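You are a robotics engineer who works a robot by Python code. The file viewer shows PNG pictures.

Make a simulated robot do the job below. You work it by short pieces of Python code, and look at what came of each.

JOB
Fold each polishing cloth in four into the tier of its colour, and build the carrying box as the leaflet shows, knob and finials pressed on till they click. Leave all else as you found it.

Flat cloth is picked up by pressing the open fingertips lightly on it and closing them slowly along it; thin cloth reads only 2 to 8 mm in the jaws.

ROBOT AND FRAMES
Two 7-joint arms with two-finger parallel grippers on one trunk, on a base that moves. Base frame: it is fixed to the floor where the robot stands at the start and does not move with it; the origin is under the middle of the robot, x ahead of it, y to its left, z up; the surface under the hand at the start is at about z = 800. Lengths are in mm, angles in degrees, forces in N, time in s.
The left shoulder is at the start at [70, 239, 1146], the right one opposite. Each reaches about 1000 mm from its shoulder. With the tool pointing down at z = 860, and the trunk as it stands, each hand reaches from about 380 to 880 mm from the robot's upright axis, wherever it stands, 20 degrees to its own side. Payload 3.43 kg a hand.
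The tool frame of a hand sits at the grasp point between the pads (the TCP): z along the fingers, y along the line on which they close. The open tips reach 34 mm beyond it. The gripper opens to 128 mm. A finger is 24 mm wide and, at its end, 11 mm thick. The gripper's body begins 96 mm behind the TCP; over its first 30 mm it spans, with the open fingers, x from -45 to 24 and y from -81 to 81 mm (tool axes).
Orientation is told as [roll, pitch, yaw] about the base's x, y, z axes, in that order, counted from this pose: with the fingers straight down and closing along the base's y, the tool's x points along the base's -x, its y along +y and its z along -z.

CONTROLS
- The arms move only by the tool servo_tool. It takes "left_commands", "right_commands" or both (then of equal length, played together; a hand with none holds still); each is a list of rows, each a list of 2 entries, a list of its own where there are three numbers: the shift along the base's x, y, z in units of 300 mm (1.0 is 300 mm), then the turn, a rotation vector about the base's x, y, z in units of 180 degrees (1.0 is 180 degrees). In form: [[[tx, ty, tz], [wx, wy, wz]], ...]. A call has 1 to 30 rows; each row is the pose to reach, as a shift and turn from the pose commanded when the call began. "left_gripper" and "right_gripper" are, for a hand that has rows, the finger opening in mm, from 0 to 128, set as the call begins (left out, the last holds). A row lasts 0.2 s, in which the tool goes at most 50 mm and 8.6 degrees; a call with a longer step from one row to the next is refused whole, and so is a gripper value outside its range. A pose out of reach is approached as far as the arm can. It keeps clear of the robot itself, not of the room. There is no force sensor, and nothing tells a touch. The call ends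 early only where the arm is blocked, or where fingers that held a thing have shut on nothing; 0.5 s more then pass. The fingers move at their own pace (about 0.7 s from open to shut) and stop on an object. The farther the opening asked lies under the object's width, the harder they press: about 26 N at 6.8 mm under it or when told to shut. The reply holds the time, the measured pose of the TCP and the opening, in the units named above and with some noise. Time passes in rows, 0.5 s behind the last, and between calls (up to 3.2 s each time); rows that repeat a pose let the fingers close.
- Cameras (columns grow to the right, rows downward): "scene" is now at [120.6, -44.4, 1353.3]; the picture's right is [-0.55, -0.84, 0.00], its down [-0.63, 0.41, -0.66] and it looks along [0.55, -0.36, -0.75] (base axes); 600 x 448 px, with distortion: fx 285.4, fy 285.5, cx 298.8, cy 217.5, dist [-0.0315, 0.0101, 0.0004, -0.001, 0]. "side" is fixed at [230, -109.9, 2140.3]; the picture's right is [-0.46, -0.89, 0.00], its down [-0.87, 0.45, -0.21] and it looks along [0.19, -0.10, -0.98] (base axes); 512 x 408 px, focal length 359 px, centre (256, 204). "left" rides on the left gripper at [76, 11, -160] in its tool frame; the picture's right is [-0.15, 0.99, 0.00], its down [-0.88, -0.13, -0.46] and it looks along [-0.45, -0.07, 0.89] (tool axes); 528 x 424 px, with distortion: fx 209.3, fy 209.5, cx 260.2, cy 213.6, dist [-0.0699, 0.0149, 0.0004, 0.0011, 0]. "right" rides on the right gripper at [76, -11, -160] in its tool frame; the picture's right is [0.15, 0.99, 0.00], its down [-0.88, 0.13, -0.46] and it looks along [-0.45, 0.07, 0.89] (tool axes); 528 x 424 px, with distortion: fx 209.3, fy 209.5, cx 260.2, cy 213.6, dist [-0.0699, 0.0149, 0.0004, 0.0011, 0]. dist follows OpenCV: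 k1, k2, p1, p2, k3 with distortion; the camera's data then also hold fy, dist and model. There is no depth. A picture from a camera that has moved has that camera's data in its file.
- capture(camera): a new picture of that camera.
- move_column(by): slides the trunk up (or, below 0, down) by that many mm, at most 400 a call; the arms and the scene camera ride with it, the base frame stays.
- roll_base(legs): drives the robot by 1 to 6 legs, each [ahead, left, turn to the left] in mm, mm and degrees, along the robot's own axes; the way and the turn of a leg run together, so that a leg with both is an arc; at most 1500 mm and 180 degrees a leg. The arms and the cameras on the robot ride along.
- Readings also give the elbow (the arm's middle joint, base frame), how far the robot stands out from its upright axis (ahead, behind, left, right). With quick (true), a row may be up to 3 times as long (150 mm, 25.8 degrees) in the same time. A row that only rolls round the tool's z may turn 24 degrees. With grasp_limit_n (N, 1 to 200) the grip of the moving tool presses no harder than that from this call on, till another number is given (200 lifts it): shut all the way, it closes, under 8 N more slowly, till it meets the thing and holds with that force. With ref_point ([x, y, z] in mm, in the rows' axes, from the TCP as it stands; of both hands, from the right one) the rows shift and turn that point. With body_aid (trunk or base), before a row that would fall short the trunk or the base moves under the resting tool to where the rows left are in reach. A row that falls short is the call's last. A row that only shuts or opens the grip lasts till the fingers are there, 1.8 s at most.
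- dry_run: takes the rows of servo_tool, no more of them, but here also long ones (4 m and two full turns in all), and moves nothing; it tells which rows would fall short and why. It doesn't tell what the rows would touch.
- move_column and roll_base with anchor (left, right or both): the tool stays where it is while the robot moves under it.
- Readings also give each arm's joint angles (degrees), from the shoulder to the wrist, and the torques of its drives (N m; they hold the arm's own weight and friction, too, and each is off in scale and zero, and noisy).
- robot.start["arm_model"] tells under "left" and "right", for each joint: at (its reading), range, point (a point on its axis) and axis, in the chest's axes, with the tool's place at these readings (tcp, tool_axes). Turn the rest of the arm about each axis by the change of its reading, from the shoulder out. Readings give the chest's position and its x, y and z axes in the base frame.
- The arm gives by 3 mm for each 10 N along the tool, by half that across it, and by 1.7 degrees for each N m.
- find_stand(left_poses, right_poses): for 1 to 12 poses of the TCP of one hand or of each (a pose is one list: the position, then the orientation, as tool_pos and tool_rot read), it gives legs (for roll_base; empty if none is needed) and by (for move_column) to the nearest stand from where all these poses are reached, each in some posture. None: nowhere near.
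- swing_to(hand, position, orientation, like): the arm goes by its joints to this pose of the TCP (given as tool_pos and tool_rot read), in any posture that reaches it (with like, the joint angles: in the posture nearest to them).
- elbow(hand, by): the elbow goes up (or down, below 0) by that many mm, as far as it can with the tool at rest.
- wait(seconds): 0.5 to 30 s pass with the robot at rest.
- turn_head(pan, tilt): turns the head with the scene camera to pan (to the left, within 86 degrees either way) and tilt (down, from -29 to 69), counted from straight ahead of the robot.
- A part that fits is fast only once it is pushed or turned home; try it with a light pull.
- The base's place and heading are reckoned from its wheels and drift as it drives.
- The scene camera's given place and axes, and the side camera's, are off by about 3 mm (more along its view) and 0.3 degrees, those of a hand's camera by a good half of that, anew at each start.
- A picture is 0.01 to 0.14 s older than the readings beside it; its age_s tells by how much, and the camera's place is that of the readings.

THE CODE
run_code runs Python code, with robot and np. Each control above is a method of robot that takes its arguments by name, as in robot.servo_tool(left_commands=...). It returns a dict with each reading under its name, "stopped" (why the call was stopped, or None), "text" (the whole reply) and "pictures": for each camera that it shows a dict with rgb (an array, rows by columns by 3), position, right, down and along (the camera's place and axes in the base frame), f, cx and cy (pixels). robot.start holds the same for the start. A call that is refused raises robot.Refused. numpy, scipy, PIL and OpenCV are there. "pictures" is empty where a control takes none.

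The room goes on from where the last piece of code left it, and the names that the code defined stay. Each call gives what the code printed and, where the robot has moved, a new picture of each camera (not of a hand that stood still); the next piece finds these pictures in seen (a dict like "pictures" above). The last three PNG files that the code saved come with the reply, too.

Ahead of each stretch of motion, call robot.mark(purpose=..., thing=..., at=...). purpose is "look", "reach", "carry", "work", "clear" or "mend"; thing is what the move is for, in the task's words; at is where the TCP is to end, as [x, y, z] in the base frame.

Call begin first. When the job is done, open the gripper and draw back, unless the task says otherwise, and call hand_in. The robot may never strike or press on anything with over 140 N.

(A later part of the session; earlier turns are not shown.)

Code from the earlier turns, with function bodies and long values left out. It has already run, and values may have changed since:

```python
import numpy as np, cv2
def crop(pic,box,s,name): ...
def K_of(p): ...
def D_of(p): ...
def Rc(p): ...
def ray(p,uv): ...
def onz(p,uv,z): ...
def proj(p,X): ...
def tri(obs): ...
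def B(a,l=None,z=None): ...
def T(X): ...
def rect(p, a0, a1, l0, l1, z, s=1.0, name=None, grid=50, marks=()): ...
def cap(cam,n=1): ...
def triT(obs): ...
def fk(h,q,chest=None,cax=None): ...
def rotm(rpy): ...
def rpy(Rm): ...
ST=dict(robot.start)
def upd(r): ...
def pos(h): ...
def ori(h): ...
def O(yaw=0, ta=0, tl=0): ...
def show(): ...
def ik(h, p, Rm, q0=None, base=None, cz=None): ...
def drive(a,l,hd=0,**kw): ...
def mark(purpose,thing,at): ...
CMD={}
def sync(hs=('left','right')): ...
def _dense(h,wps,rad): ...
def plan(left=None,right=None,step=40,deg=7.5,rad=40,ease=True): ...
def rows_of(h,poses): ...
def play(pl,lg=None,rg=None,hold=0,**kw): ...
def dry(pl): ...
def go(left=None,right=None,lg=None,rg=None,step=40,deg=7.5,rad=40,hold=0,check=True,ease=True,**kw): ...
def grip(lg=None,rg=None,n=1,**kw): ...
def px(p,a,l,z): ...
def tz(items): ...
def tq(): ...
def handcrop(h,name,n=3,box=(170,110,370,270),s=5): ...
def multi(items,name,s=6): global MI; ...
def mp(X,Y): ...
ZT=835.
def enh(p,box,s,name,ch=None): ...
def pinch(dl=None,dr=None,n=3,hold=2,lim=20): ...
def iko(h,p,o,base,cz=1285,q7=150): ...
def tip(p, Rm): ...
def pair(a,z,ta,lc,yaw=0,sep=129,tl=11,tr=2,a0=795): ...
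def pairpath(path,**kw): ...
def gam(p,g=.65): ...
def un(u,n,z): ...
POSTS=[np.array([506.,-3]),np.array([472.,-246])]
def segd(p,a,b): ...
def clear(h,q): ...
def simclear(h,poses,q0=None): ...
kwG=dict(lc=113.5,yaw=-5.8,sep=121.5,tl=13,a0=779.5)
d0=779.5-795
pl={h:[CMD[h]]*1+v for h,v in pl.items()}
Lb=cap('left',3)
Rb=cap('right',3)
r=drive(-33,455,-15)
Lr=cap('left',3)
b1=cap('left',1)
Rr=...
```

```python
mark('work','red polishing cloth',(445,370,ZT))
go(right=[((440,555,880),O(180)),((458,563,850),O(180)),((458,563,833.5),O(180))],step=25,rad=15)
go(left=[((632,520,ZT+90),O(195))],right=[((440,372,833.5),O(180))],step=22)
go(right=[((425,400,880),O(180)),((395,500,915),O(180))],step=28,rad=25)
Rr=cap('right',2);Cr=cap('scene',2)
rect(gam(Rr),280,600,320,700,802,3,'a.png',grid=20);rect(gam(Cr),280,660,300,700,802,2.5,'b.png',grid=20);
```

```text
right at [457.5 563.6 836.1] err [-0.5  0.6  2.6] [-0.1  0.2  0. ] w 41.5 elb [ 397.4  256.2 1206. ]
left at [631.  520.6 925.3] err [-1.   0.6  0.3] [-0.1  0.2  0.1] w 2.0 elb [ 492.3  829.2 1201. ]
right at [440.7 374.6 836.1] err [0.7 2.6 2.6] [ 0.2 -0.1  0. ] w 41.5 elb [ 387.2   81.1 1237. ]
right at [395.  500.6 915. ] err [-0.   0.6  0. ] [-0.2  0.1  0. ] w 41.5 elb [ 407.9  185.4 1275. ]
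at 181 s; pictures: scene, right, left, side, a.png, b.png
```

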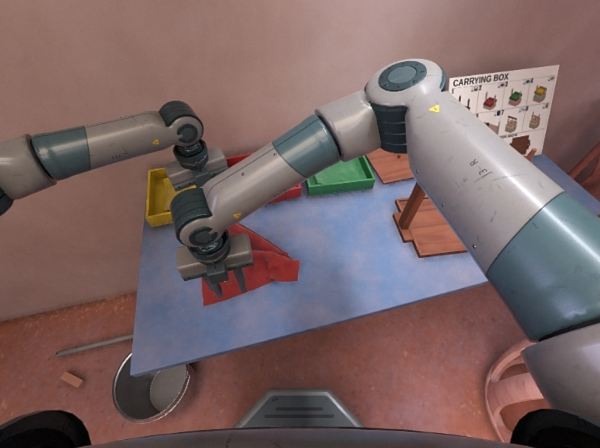

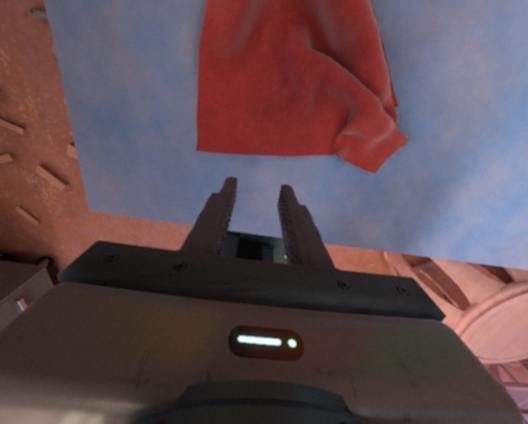

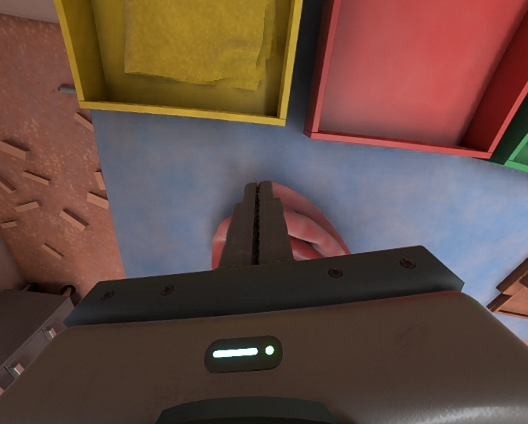

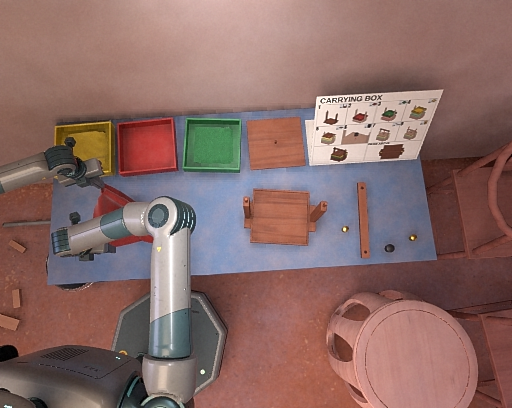

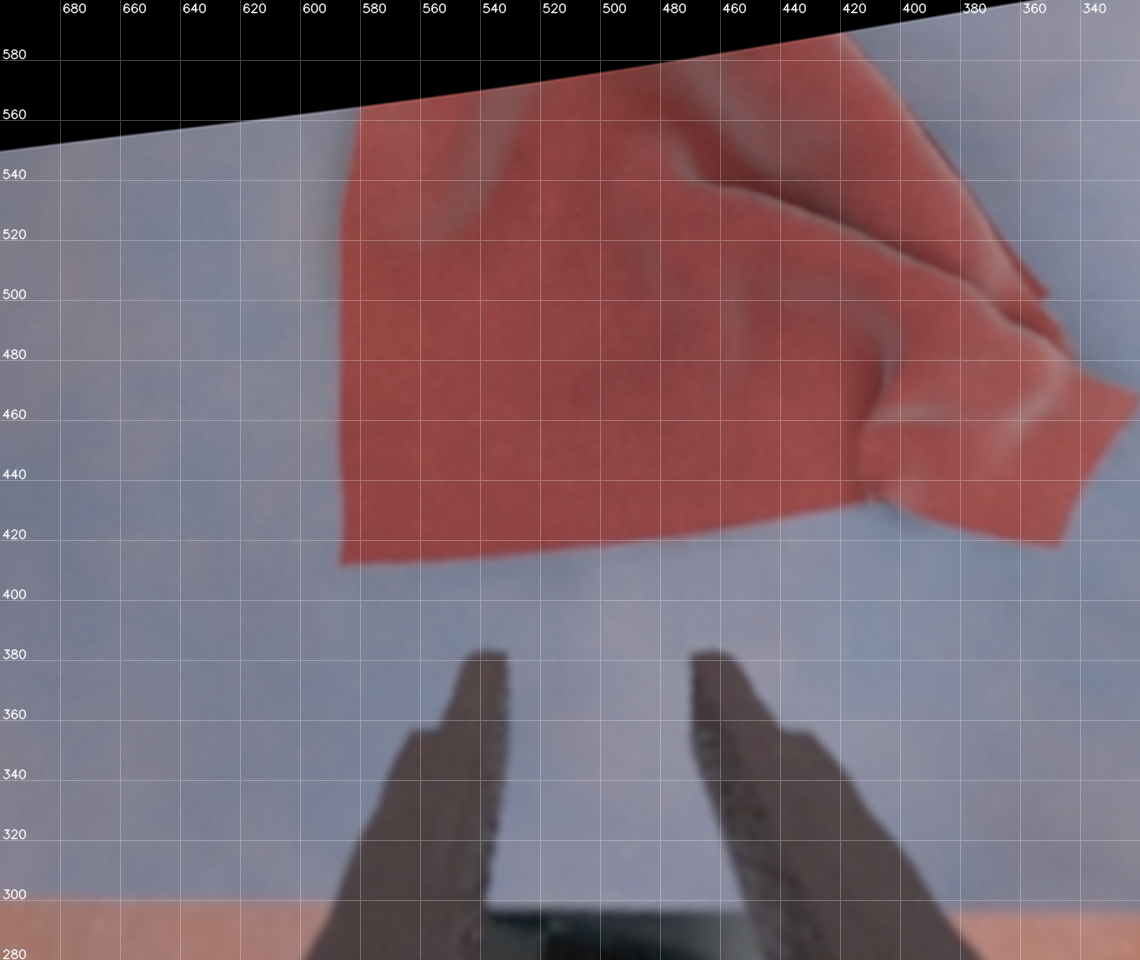

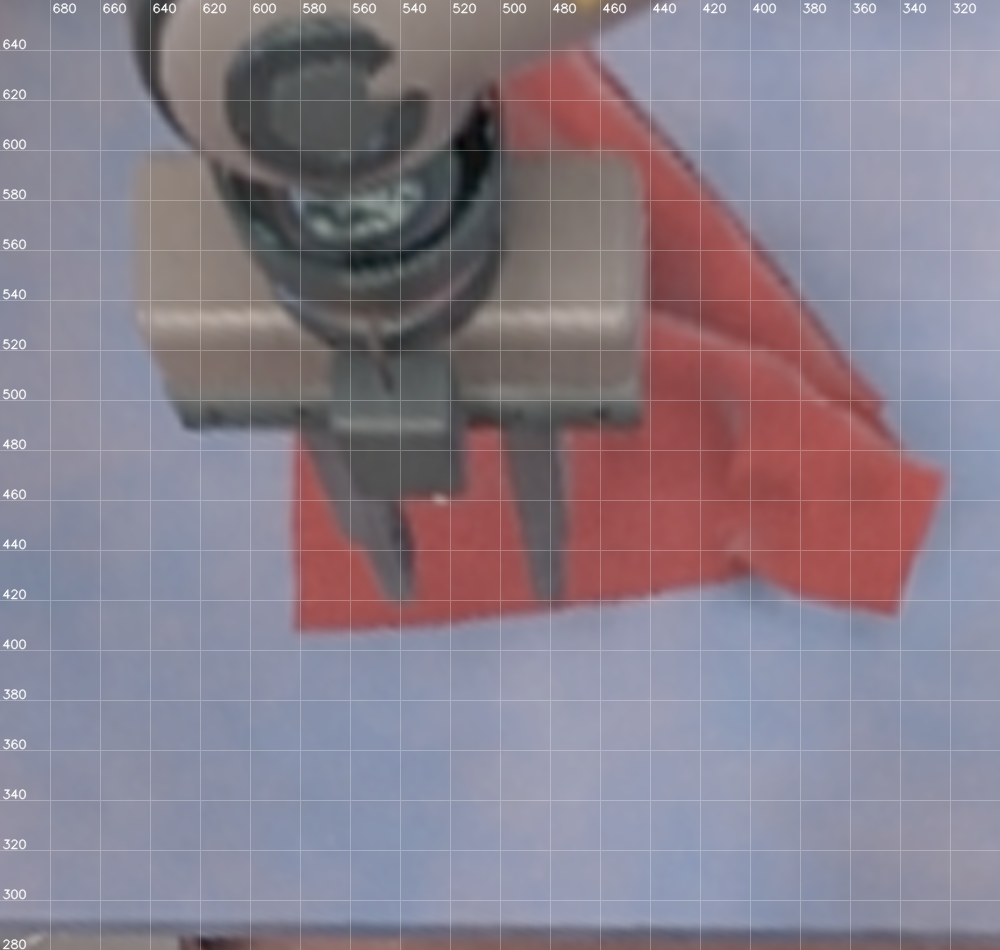

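```python
mark('reach','red polishing cloth',(427,563,ZT))
go(right=[((425,560,865),O(181)),((427,562.3,833.3),O(181))],step=25,rad=15)
grip(rg=0,n=4,grasp_limit_n=20)
b1=cap('right',1);multi([(gam(b1),(170,110,340,250))],'c.png',4)
if ST['right_gripper_width']>1:
    mark('work','red polishing cloth',(500,290,ZT+285))
    go(left=[((632,515,ZT+180),O(188)),((628,450,ZT+290),O(180)),((626,280,ZT+288),O(180))],right=[((400,540,ZT+150),O(180)),((378,455,ZT+290),O(180)),((372,280,ZT+288),O(180))],step=30,grasp_limit_n=200)
    for i in range(4): Cg=cap('scene')
    Lg=cap('left');Sg=cap('side');Cg=cap('scene');Rg=cap('right')
    multi([(gam(Cg),(270,150,400,320)),(gam(Lg),(225,120,300,210)),(gam(Rg),(215,0,310,200))],'a.png',4)
```

```text
right at [426.4 563.2 835. ] err [-0.6  0.9  1.7] [ 0.  0. -0.] w 41.5 elb [ 398.6  253.4 1209. ]
right at [426.6 564.  835. ] err [-0.4  1.7  1.7] [-0.1 -0.   0.1] w 2.0 elb [ 399.1  254.8 1209. ]
left at [ 625.3  279.6 1123.7] err [-0.7 -0.4  0.7] [-0.2  0.2  0.1] w 2.0 elb [ 527.5  603.1 1309. ]
right at [ 372.2  280.4 1123.2] err [0.2 0.4 0.2] [0.2 0.3 0.2] w 2.0 elb [ 307.   -49.3 1394. ]
at 193 s; pictures: scene, right, left, side, c.png, a.png
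```

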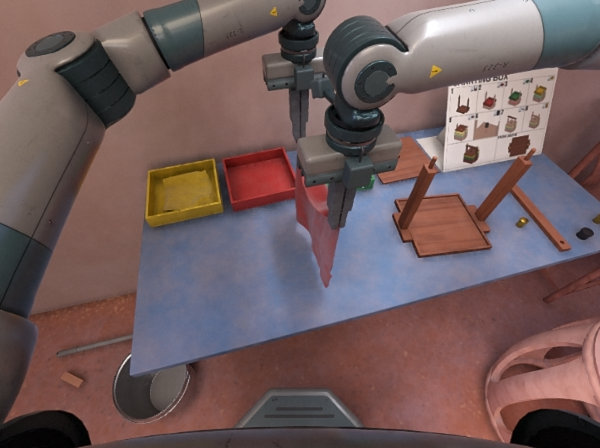

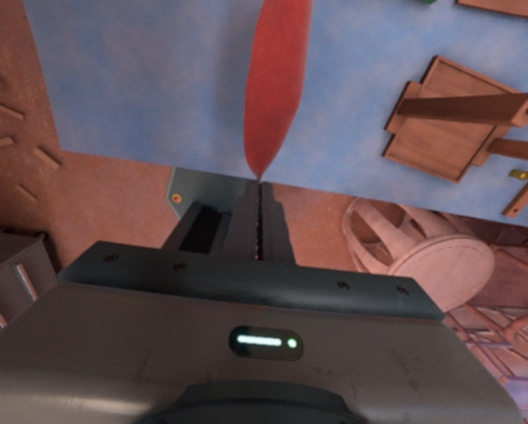

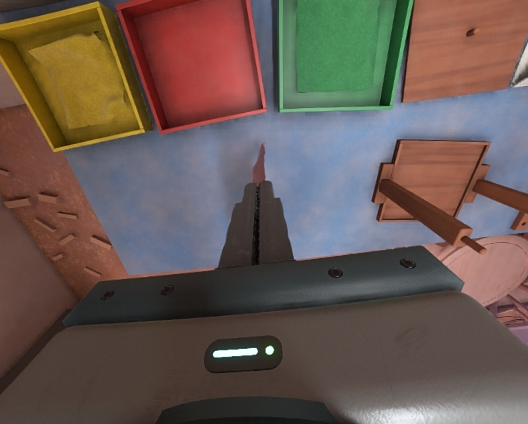

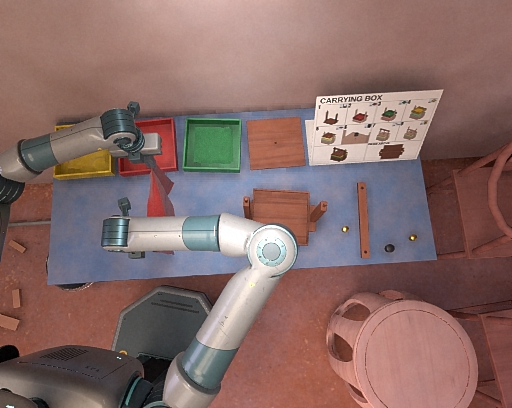

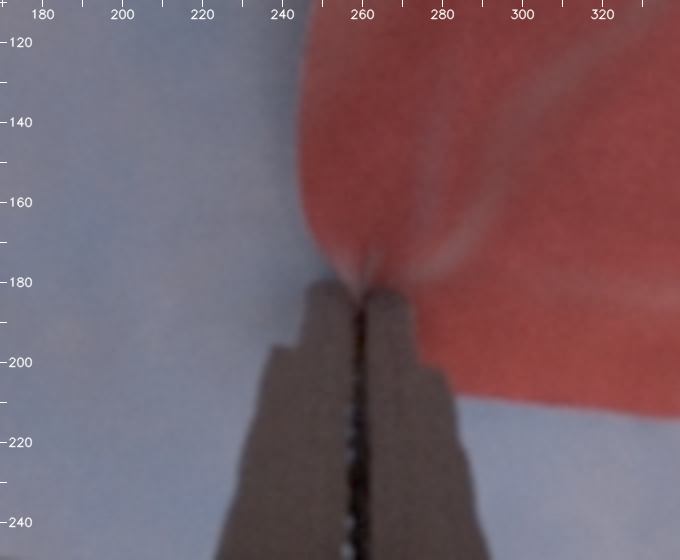

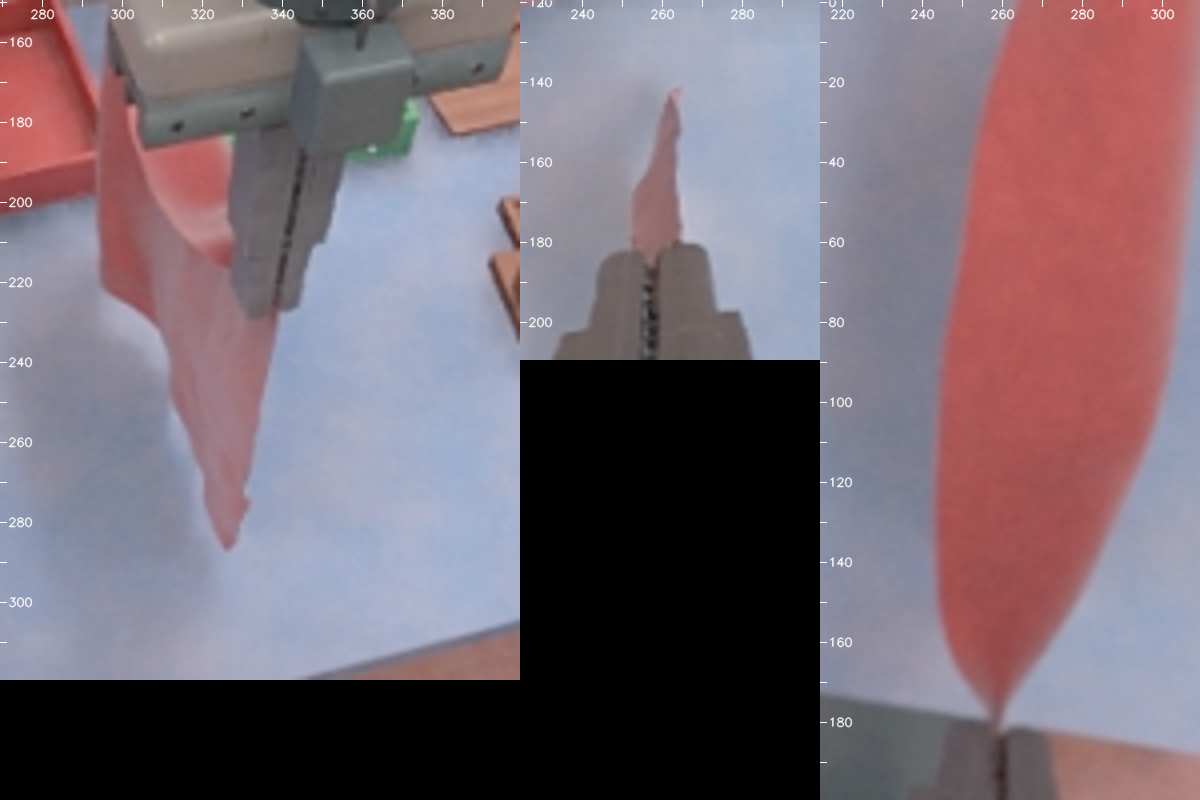

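```python
mark('work','red polishing cloth',(500,520,ZT+88))
path=[(300,254),(405,205),(522,88)]
go(left=[(628,l,ZT+h) for l,h in path],right=[(370,l,ZT+h) for l,h in path],step=24,rad=30)
Lg=cap('left',2);Rg=cap('right',2);Cg=cap('scene',2)
for p,n in((Lg,'a'),(Rg,'b'),(Cg,'c')):rect(gam(p),300,680,280,600,801,3.,n+'.png',grid=20)
```

```text
left at [627.5 522.  922.9] err [-0.5  0.  -0.1] [0.1 0.1 0.2] w 2.0 elb [ 491.9  830.1 1204. ]
right at [370.  522.7 922.9] err [ 0.   0.7 -0.1] [0.1 0.3 0.2] w 2.0 elb [ 407.2  199.3 1256. ]
at 197 s; pictures: scene, right, left, side, a.png, b.png, c.png
```

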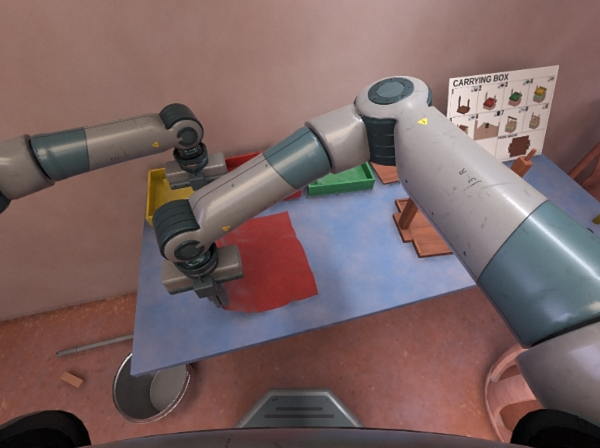

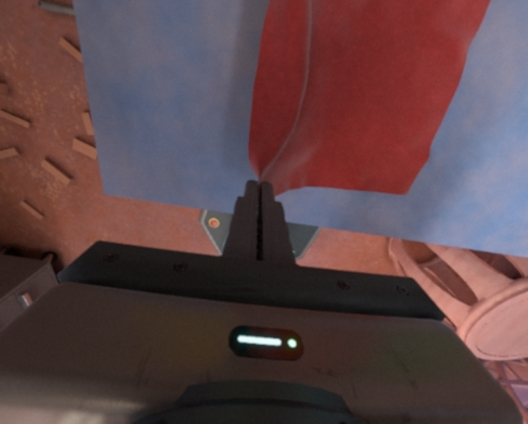

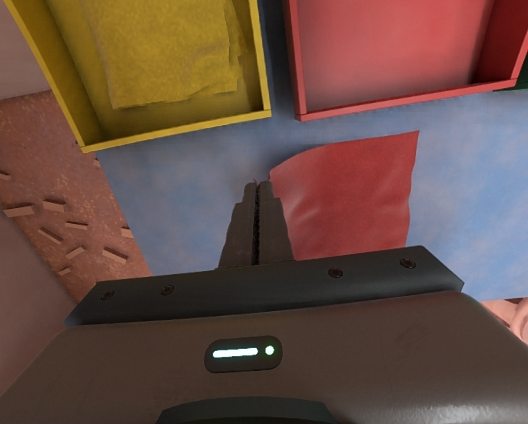

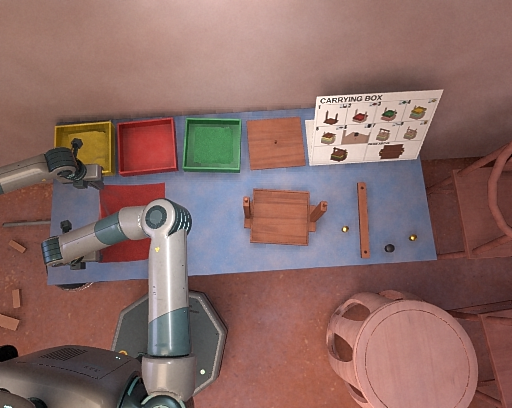

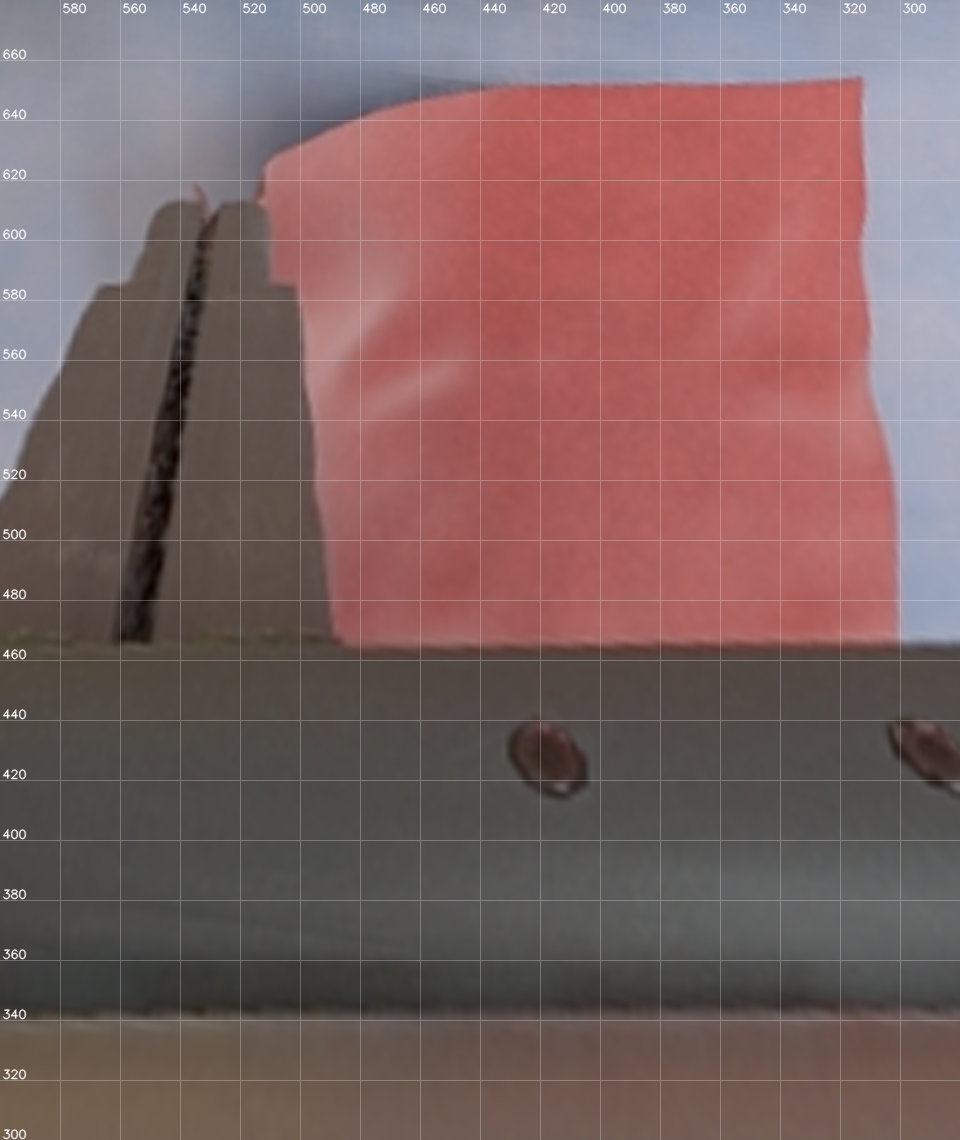

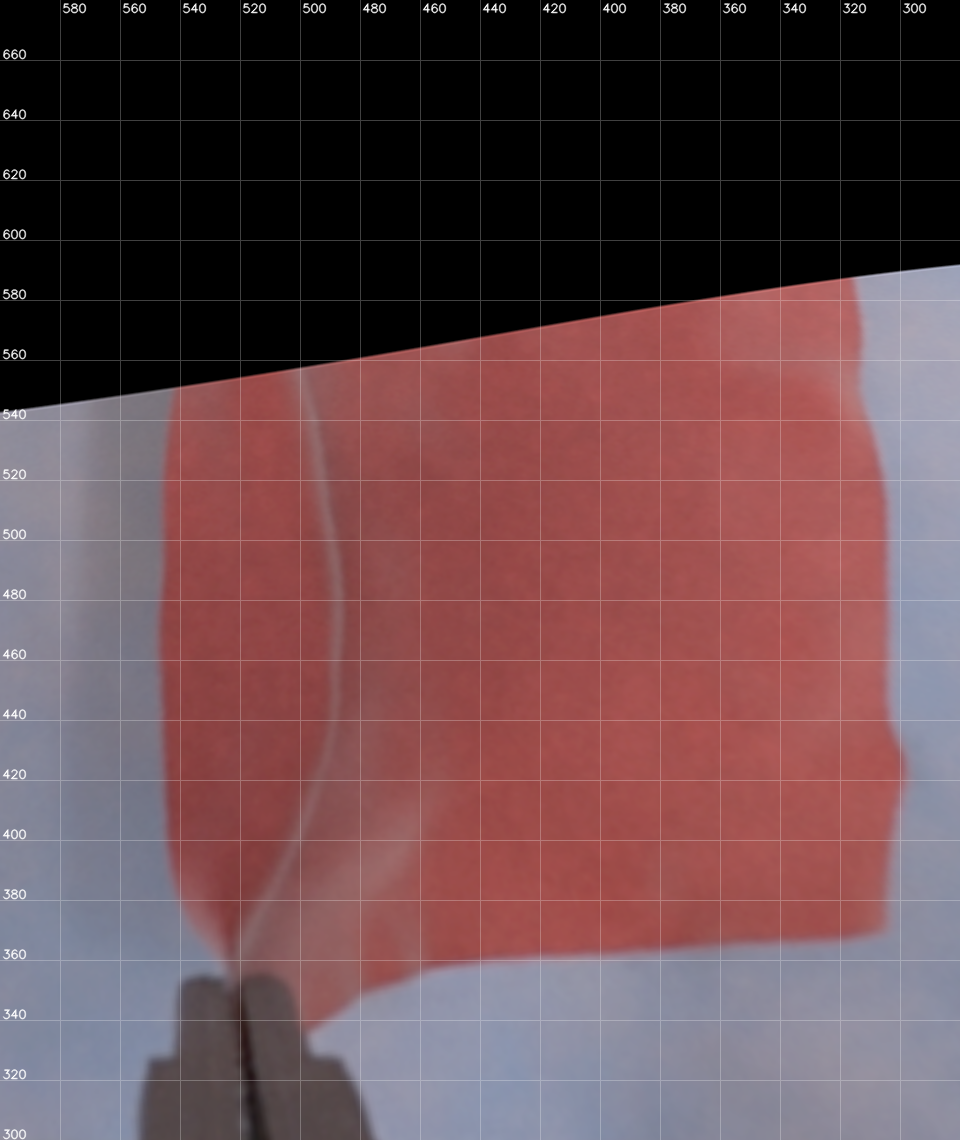

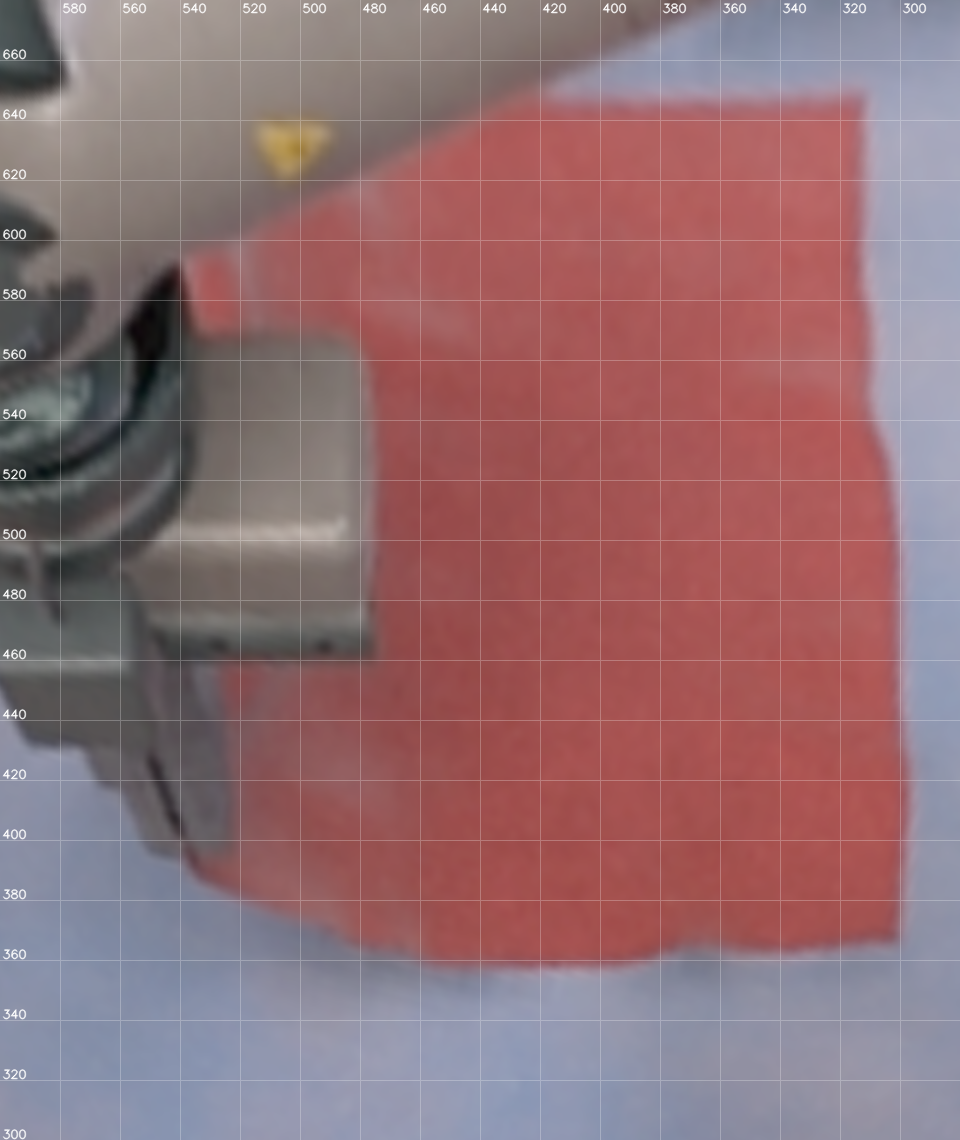

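```python
mark('work','red polishing cloth',(508,357,ZT+8))
go(left=[(632,465,ZT+85),(636,395,ZT+40),(638,361,ZT+8)],right=[(374,460,ZT+85),(378,388,ZT+40),(380,354,ZT+8)],step=22,rad=40)
Lg=cap('left',2);Rg=cap('right',2)
for p,n in((Lg,'a'),(Rg,'b')):rect(gam(p),300,680,260,520,802,3.,n+'.png',grid=20)
```

```text
left at [637.1 360.3 843.2] err [-0.9 -0.7  0.2] [0.3 0.1 0.2] w 2.0 elb [ 510.9  668.  1152. ]
right at [379.6 354.1 843.2] err [-0.4  0.1  0.2] [0.2 0.3 0.2] w 2.0 elb [ 373.9   46.9 1223. ]
at 199 s; pictures: scene, right, left, side, a.png, b.png
```

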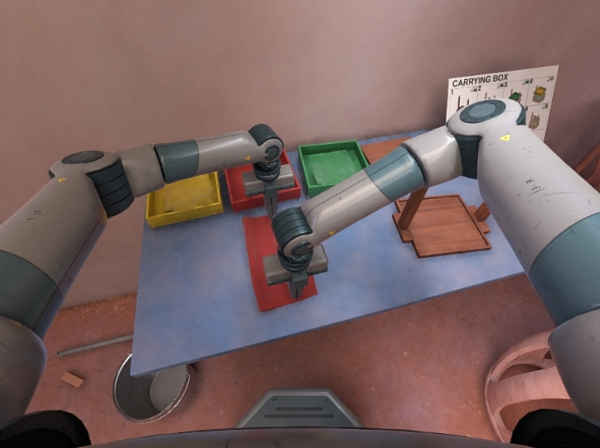

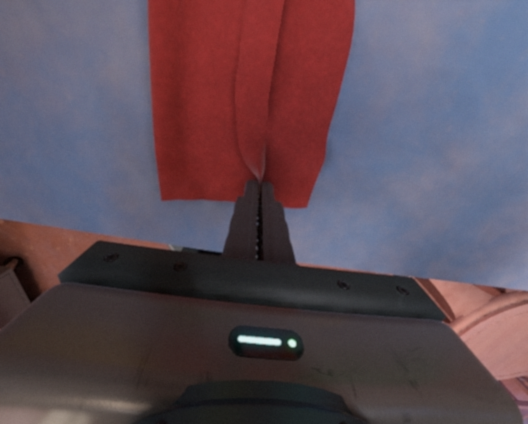

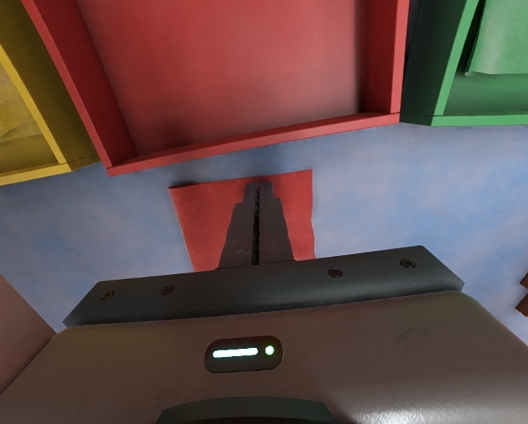

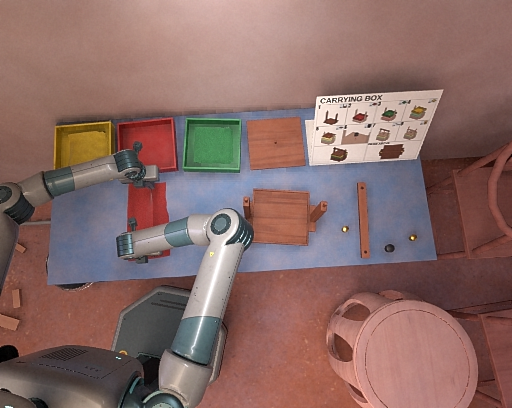

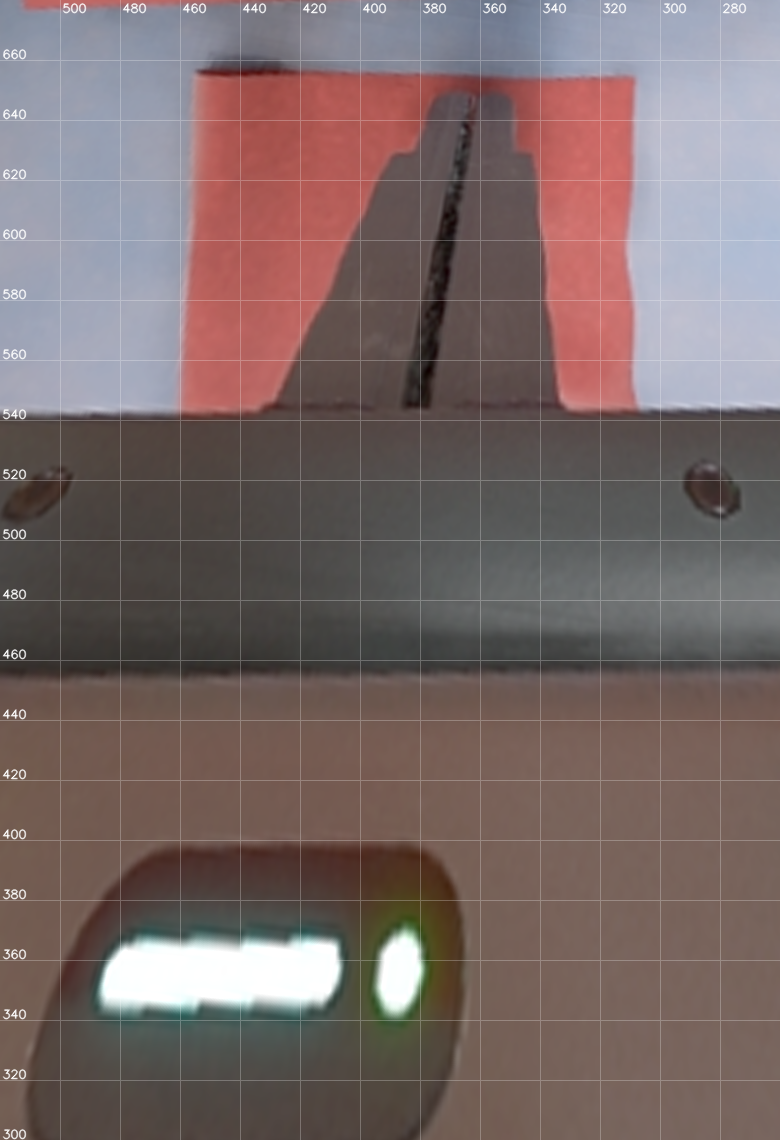

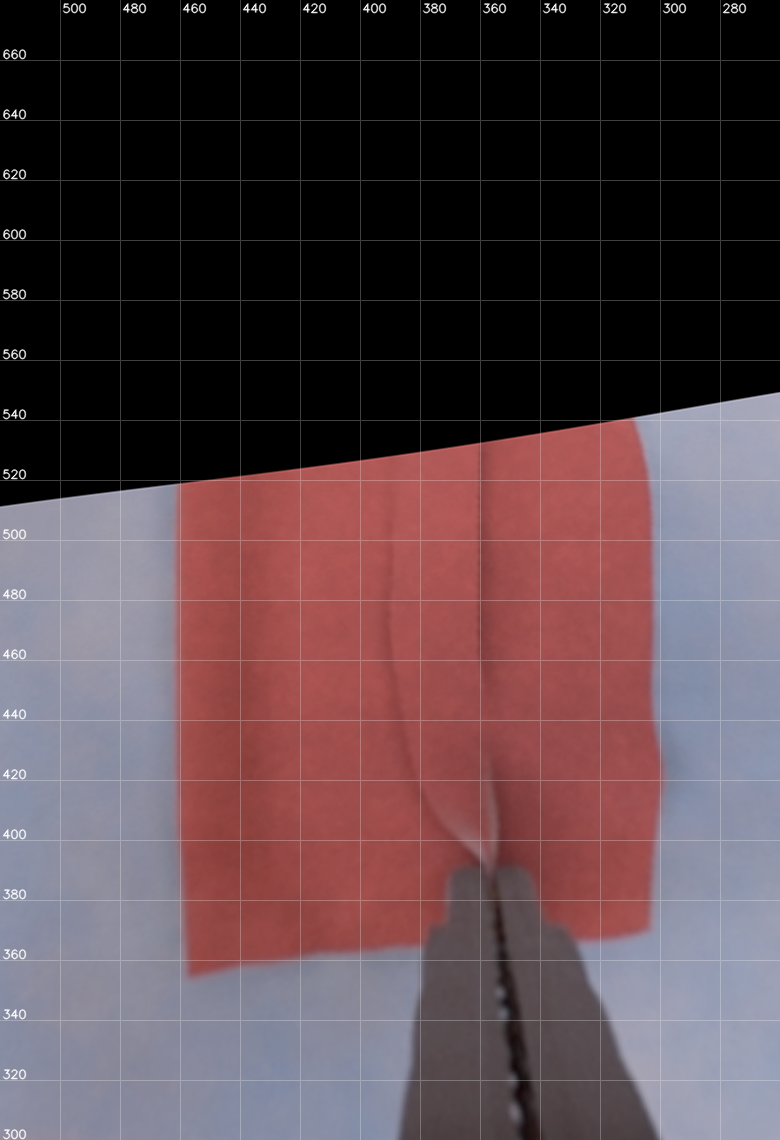

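```python
go(left=[(642.5,357,ZT+12)],right=[(375.5,351,ZT+12)],step=6,ease=False);tq()
Lg=cap('left',2);Rg=cap('right',2);Sg=cap('side',3)
rect(gam(Rg),300,560,260,520,802,3.5,'a.png',grid=20);multi([(gam(Sg),(110,170,190,275))],'b.png',8)
```

```text
left at [641.5 356.6 847.7] err [-1.  -0.4  0.7] [0.2 0.1 0.1] w 2.0 elb [ 511.6  663.9 1154. ]
right at [375.4 351.3 847. ] err [-0.1  0.3  0. ] [0.2 0.3 0.2] w 2.0 elb [ 371.9   43.8 1225. ]
tq L [31.94, -0.09, 9.13, 2.47, -0.01, 0.0, -0.14] R [19.11, -1.15, 8.8, 2.62, 0.0, 0.05, 0.1]
at 200 s; pictures: scene, right, left, side, a.png, b.png
```

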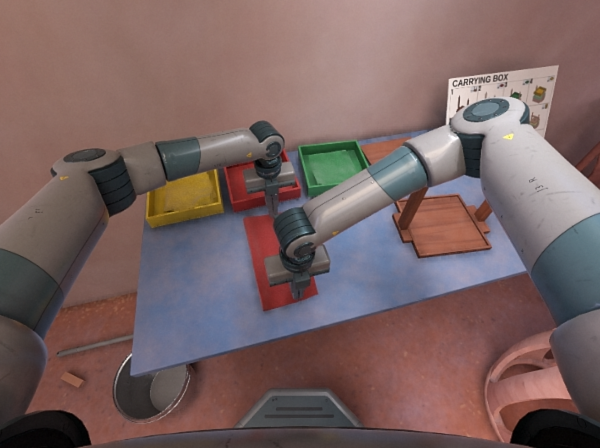

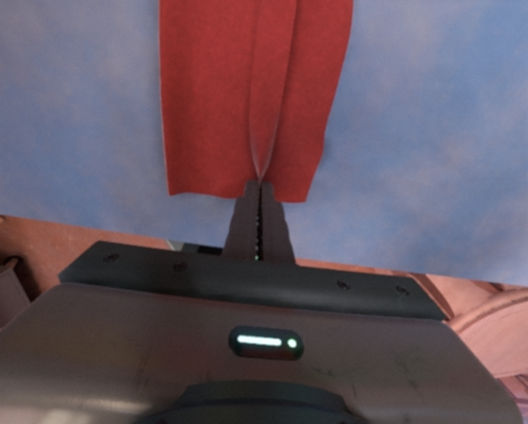

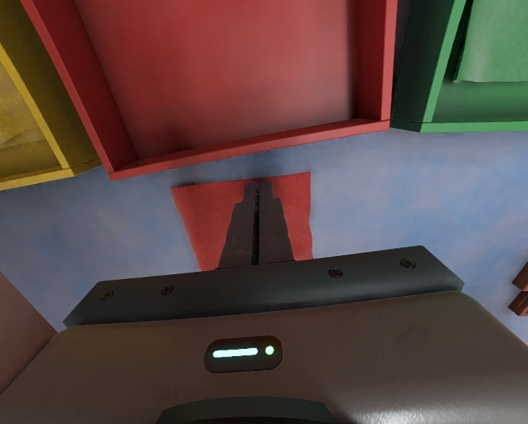

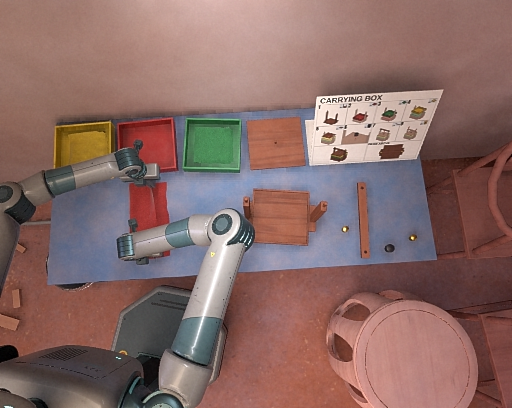

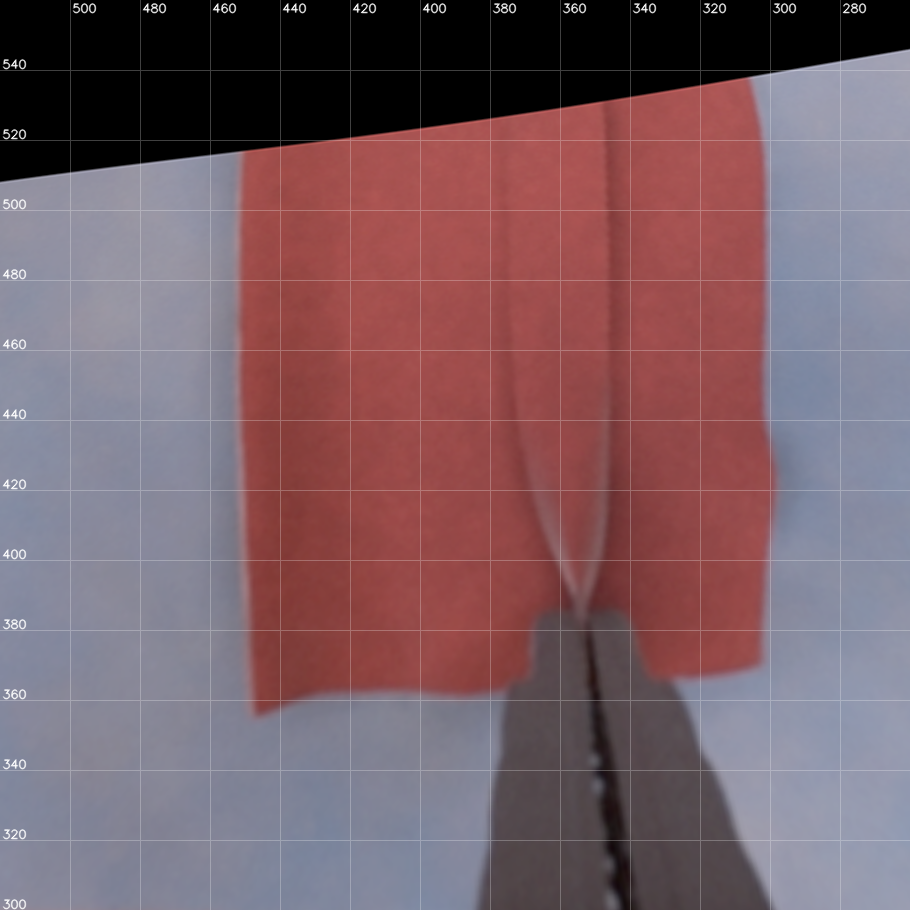

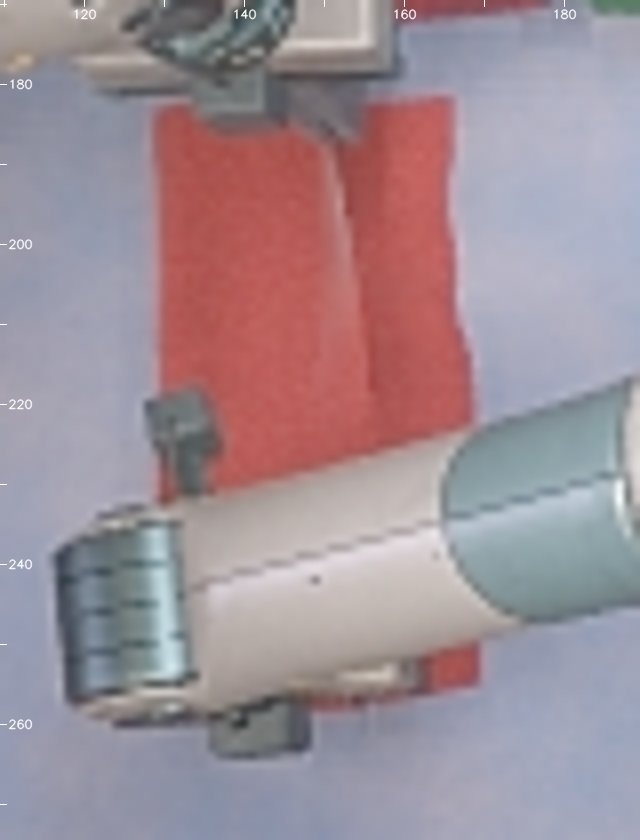

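```python
import inspect
show()
ps=cap('scene',4); pl_=cap('left',4); pr_=cap('right',4)
from PIL import Image
im=Image.new('RGB',(1056+600,448))
im.paste(Image.fromarray(np.uint8(pl_['rgb'])),(0,0)); im.paste(Image.fromarray(np.uint8(pr_['rgb'])),(528,0)); im.paste(Image.fromarray(np.uint8(ps['rgb'])),(1056,0))
im.save('all.png')
```

```text
left pos [641.5 356.6 847.7] rpy [  -0.2   -0.1 -179.9] w 2.0 elb [ 511.6  663.9 1154. ] q [  71.5   18.2  -90.    75.  -105.9   80.1   73.4]
right pos [375.4 351.3 847. ] rpy [  -0.2   -0.3 -179.8] w 2.0 elb [ 371.9   43.8 1225. ] q [  83.8   11.  -117.9  116.4 -109.6   67.2   95.7]
base [-28.  453.9] -15.2 chest [ -20.8  453.1 1286.4] t 200.3 stopped None
at 200 s; pictures: all.png
```

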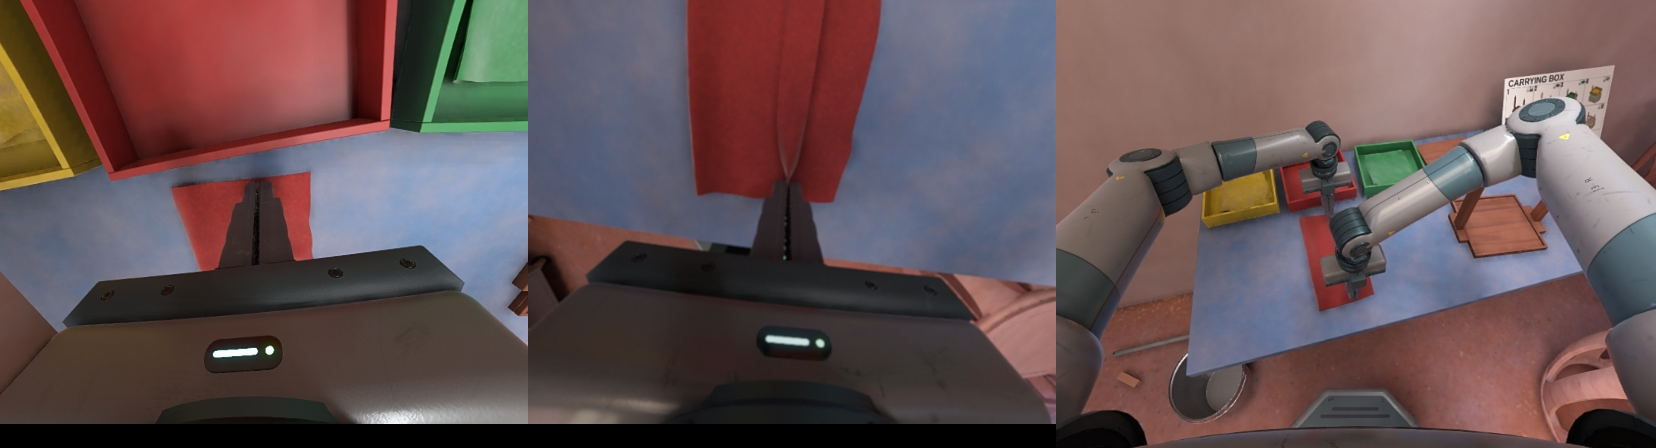

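```python
enh(pr_,(120,0,400,260),4,'r.png')
rect(pr_,330,680,250,500,801,2.5,'rr.png')
enh(pl_,(140,140,360,290),4,'l.png')
print(POSTS)
```

```text
[array([506.,  -3.]), array([ 472., -246.])]
at 200 s; pictures: r.png, rr.png, l.png
```

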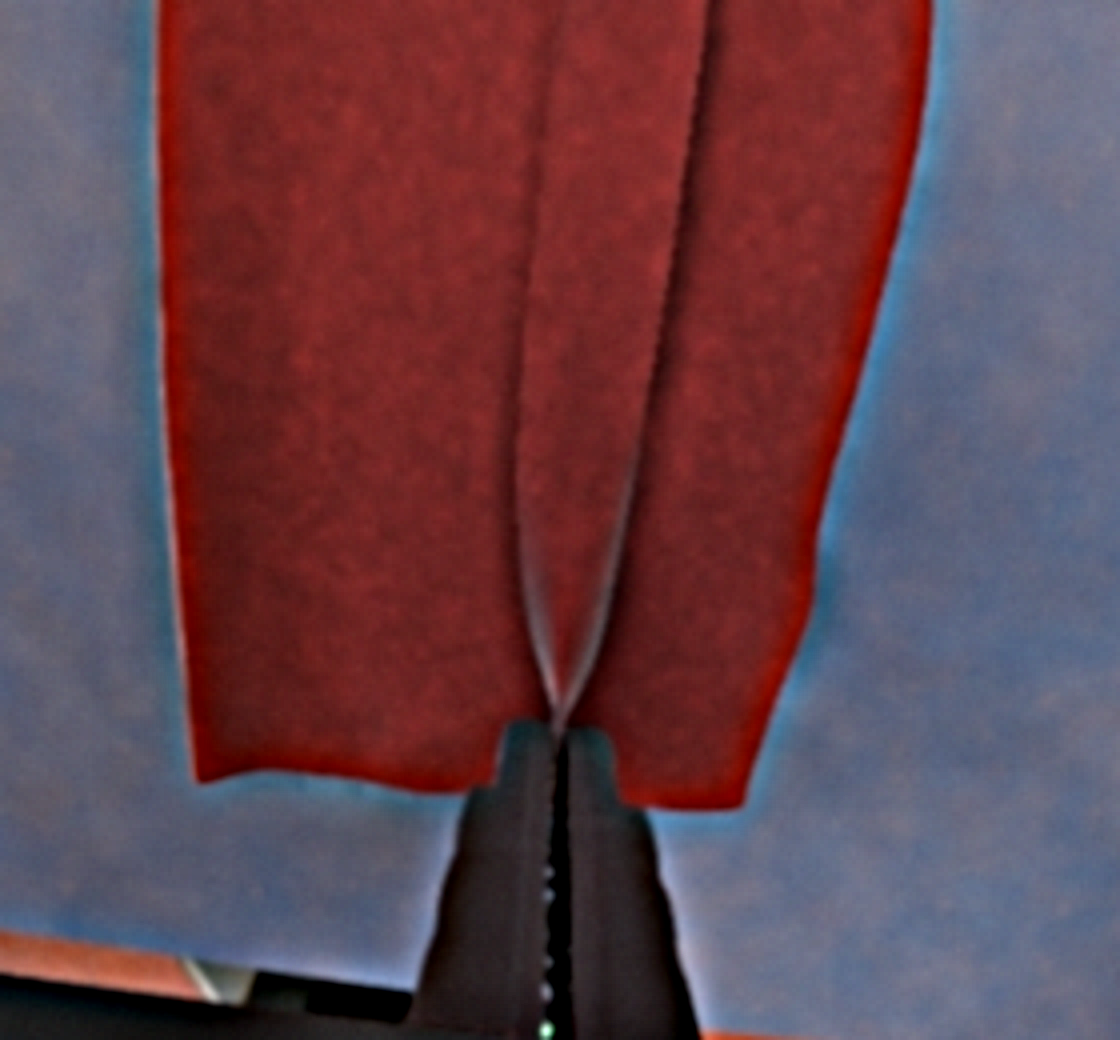

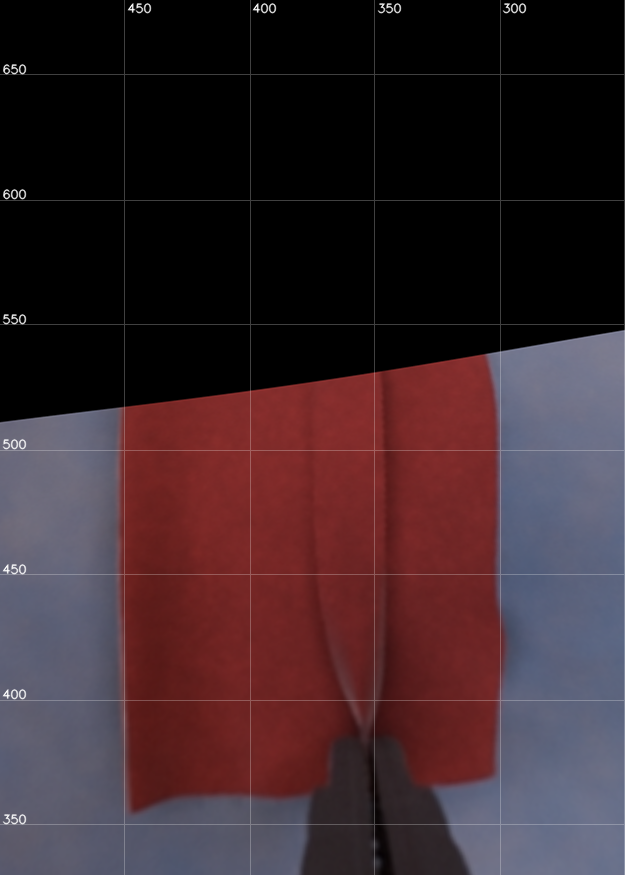

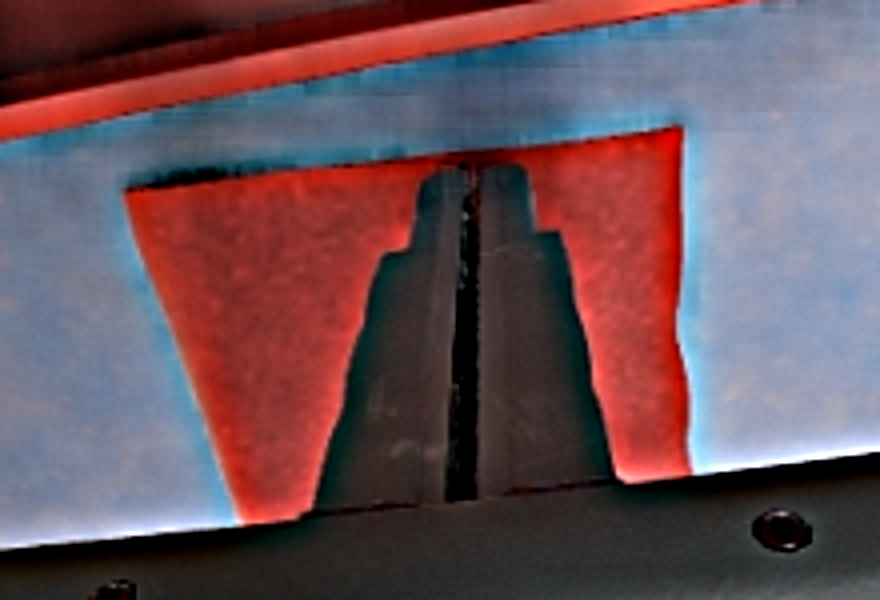

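```python
mark('work','red polishing cloth: first fold',(371,349,856))
go(left=[(646.5,355,856)],right=[(371.5,349,856)],step=8)
pr_=cap('right',4);ps=cap('scene',4)
enh(pr_,(120,0,400,260),3,'r.png')
rect(ps,330,700,250,500,801,2.5,'rr.png'); tq()
```

```text
left at [645.2 354.8 855.8] err [-1.3 -0.2 -0.2] [0.2 0.2 0.2] w 2.0 elb [ 513.7  661.6 1159. ]
right at [372.  349.3 856.4] err [0.5 0.3 0.4] [0.2 0.2 0.2] w 2.0 elb [ 371.3   40.3 1231. ]
tq L [33.15, -0.24, 9.54, 1.5, -0.27, -0.08, -0.21] R [19.42, -0.56, 8.53, 3.63, 0.27, 0.02, 0.08]
at 201 s; pictures: scene, right, left, side, r.png, rr.png
```

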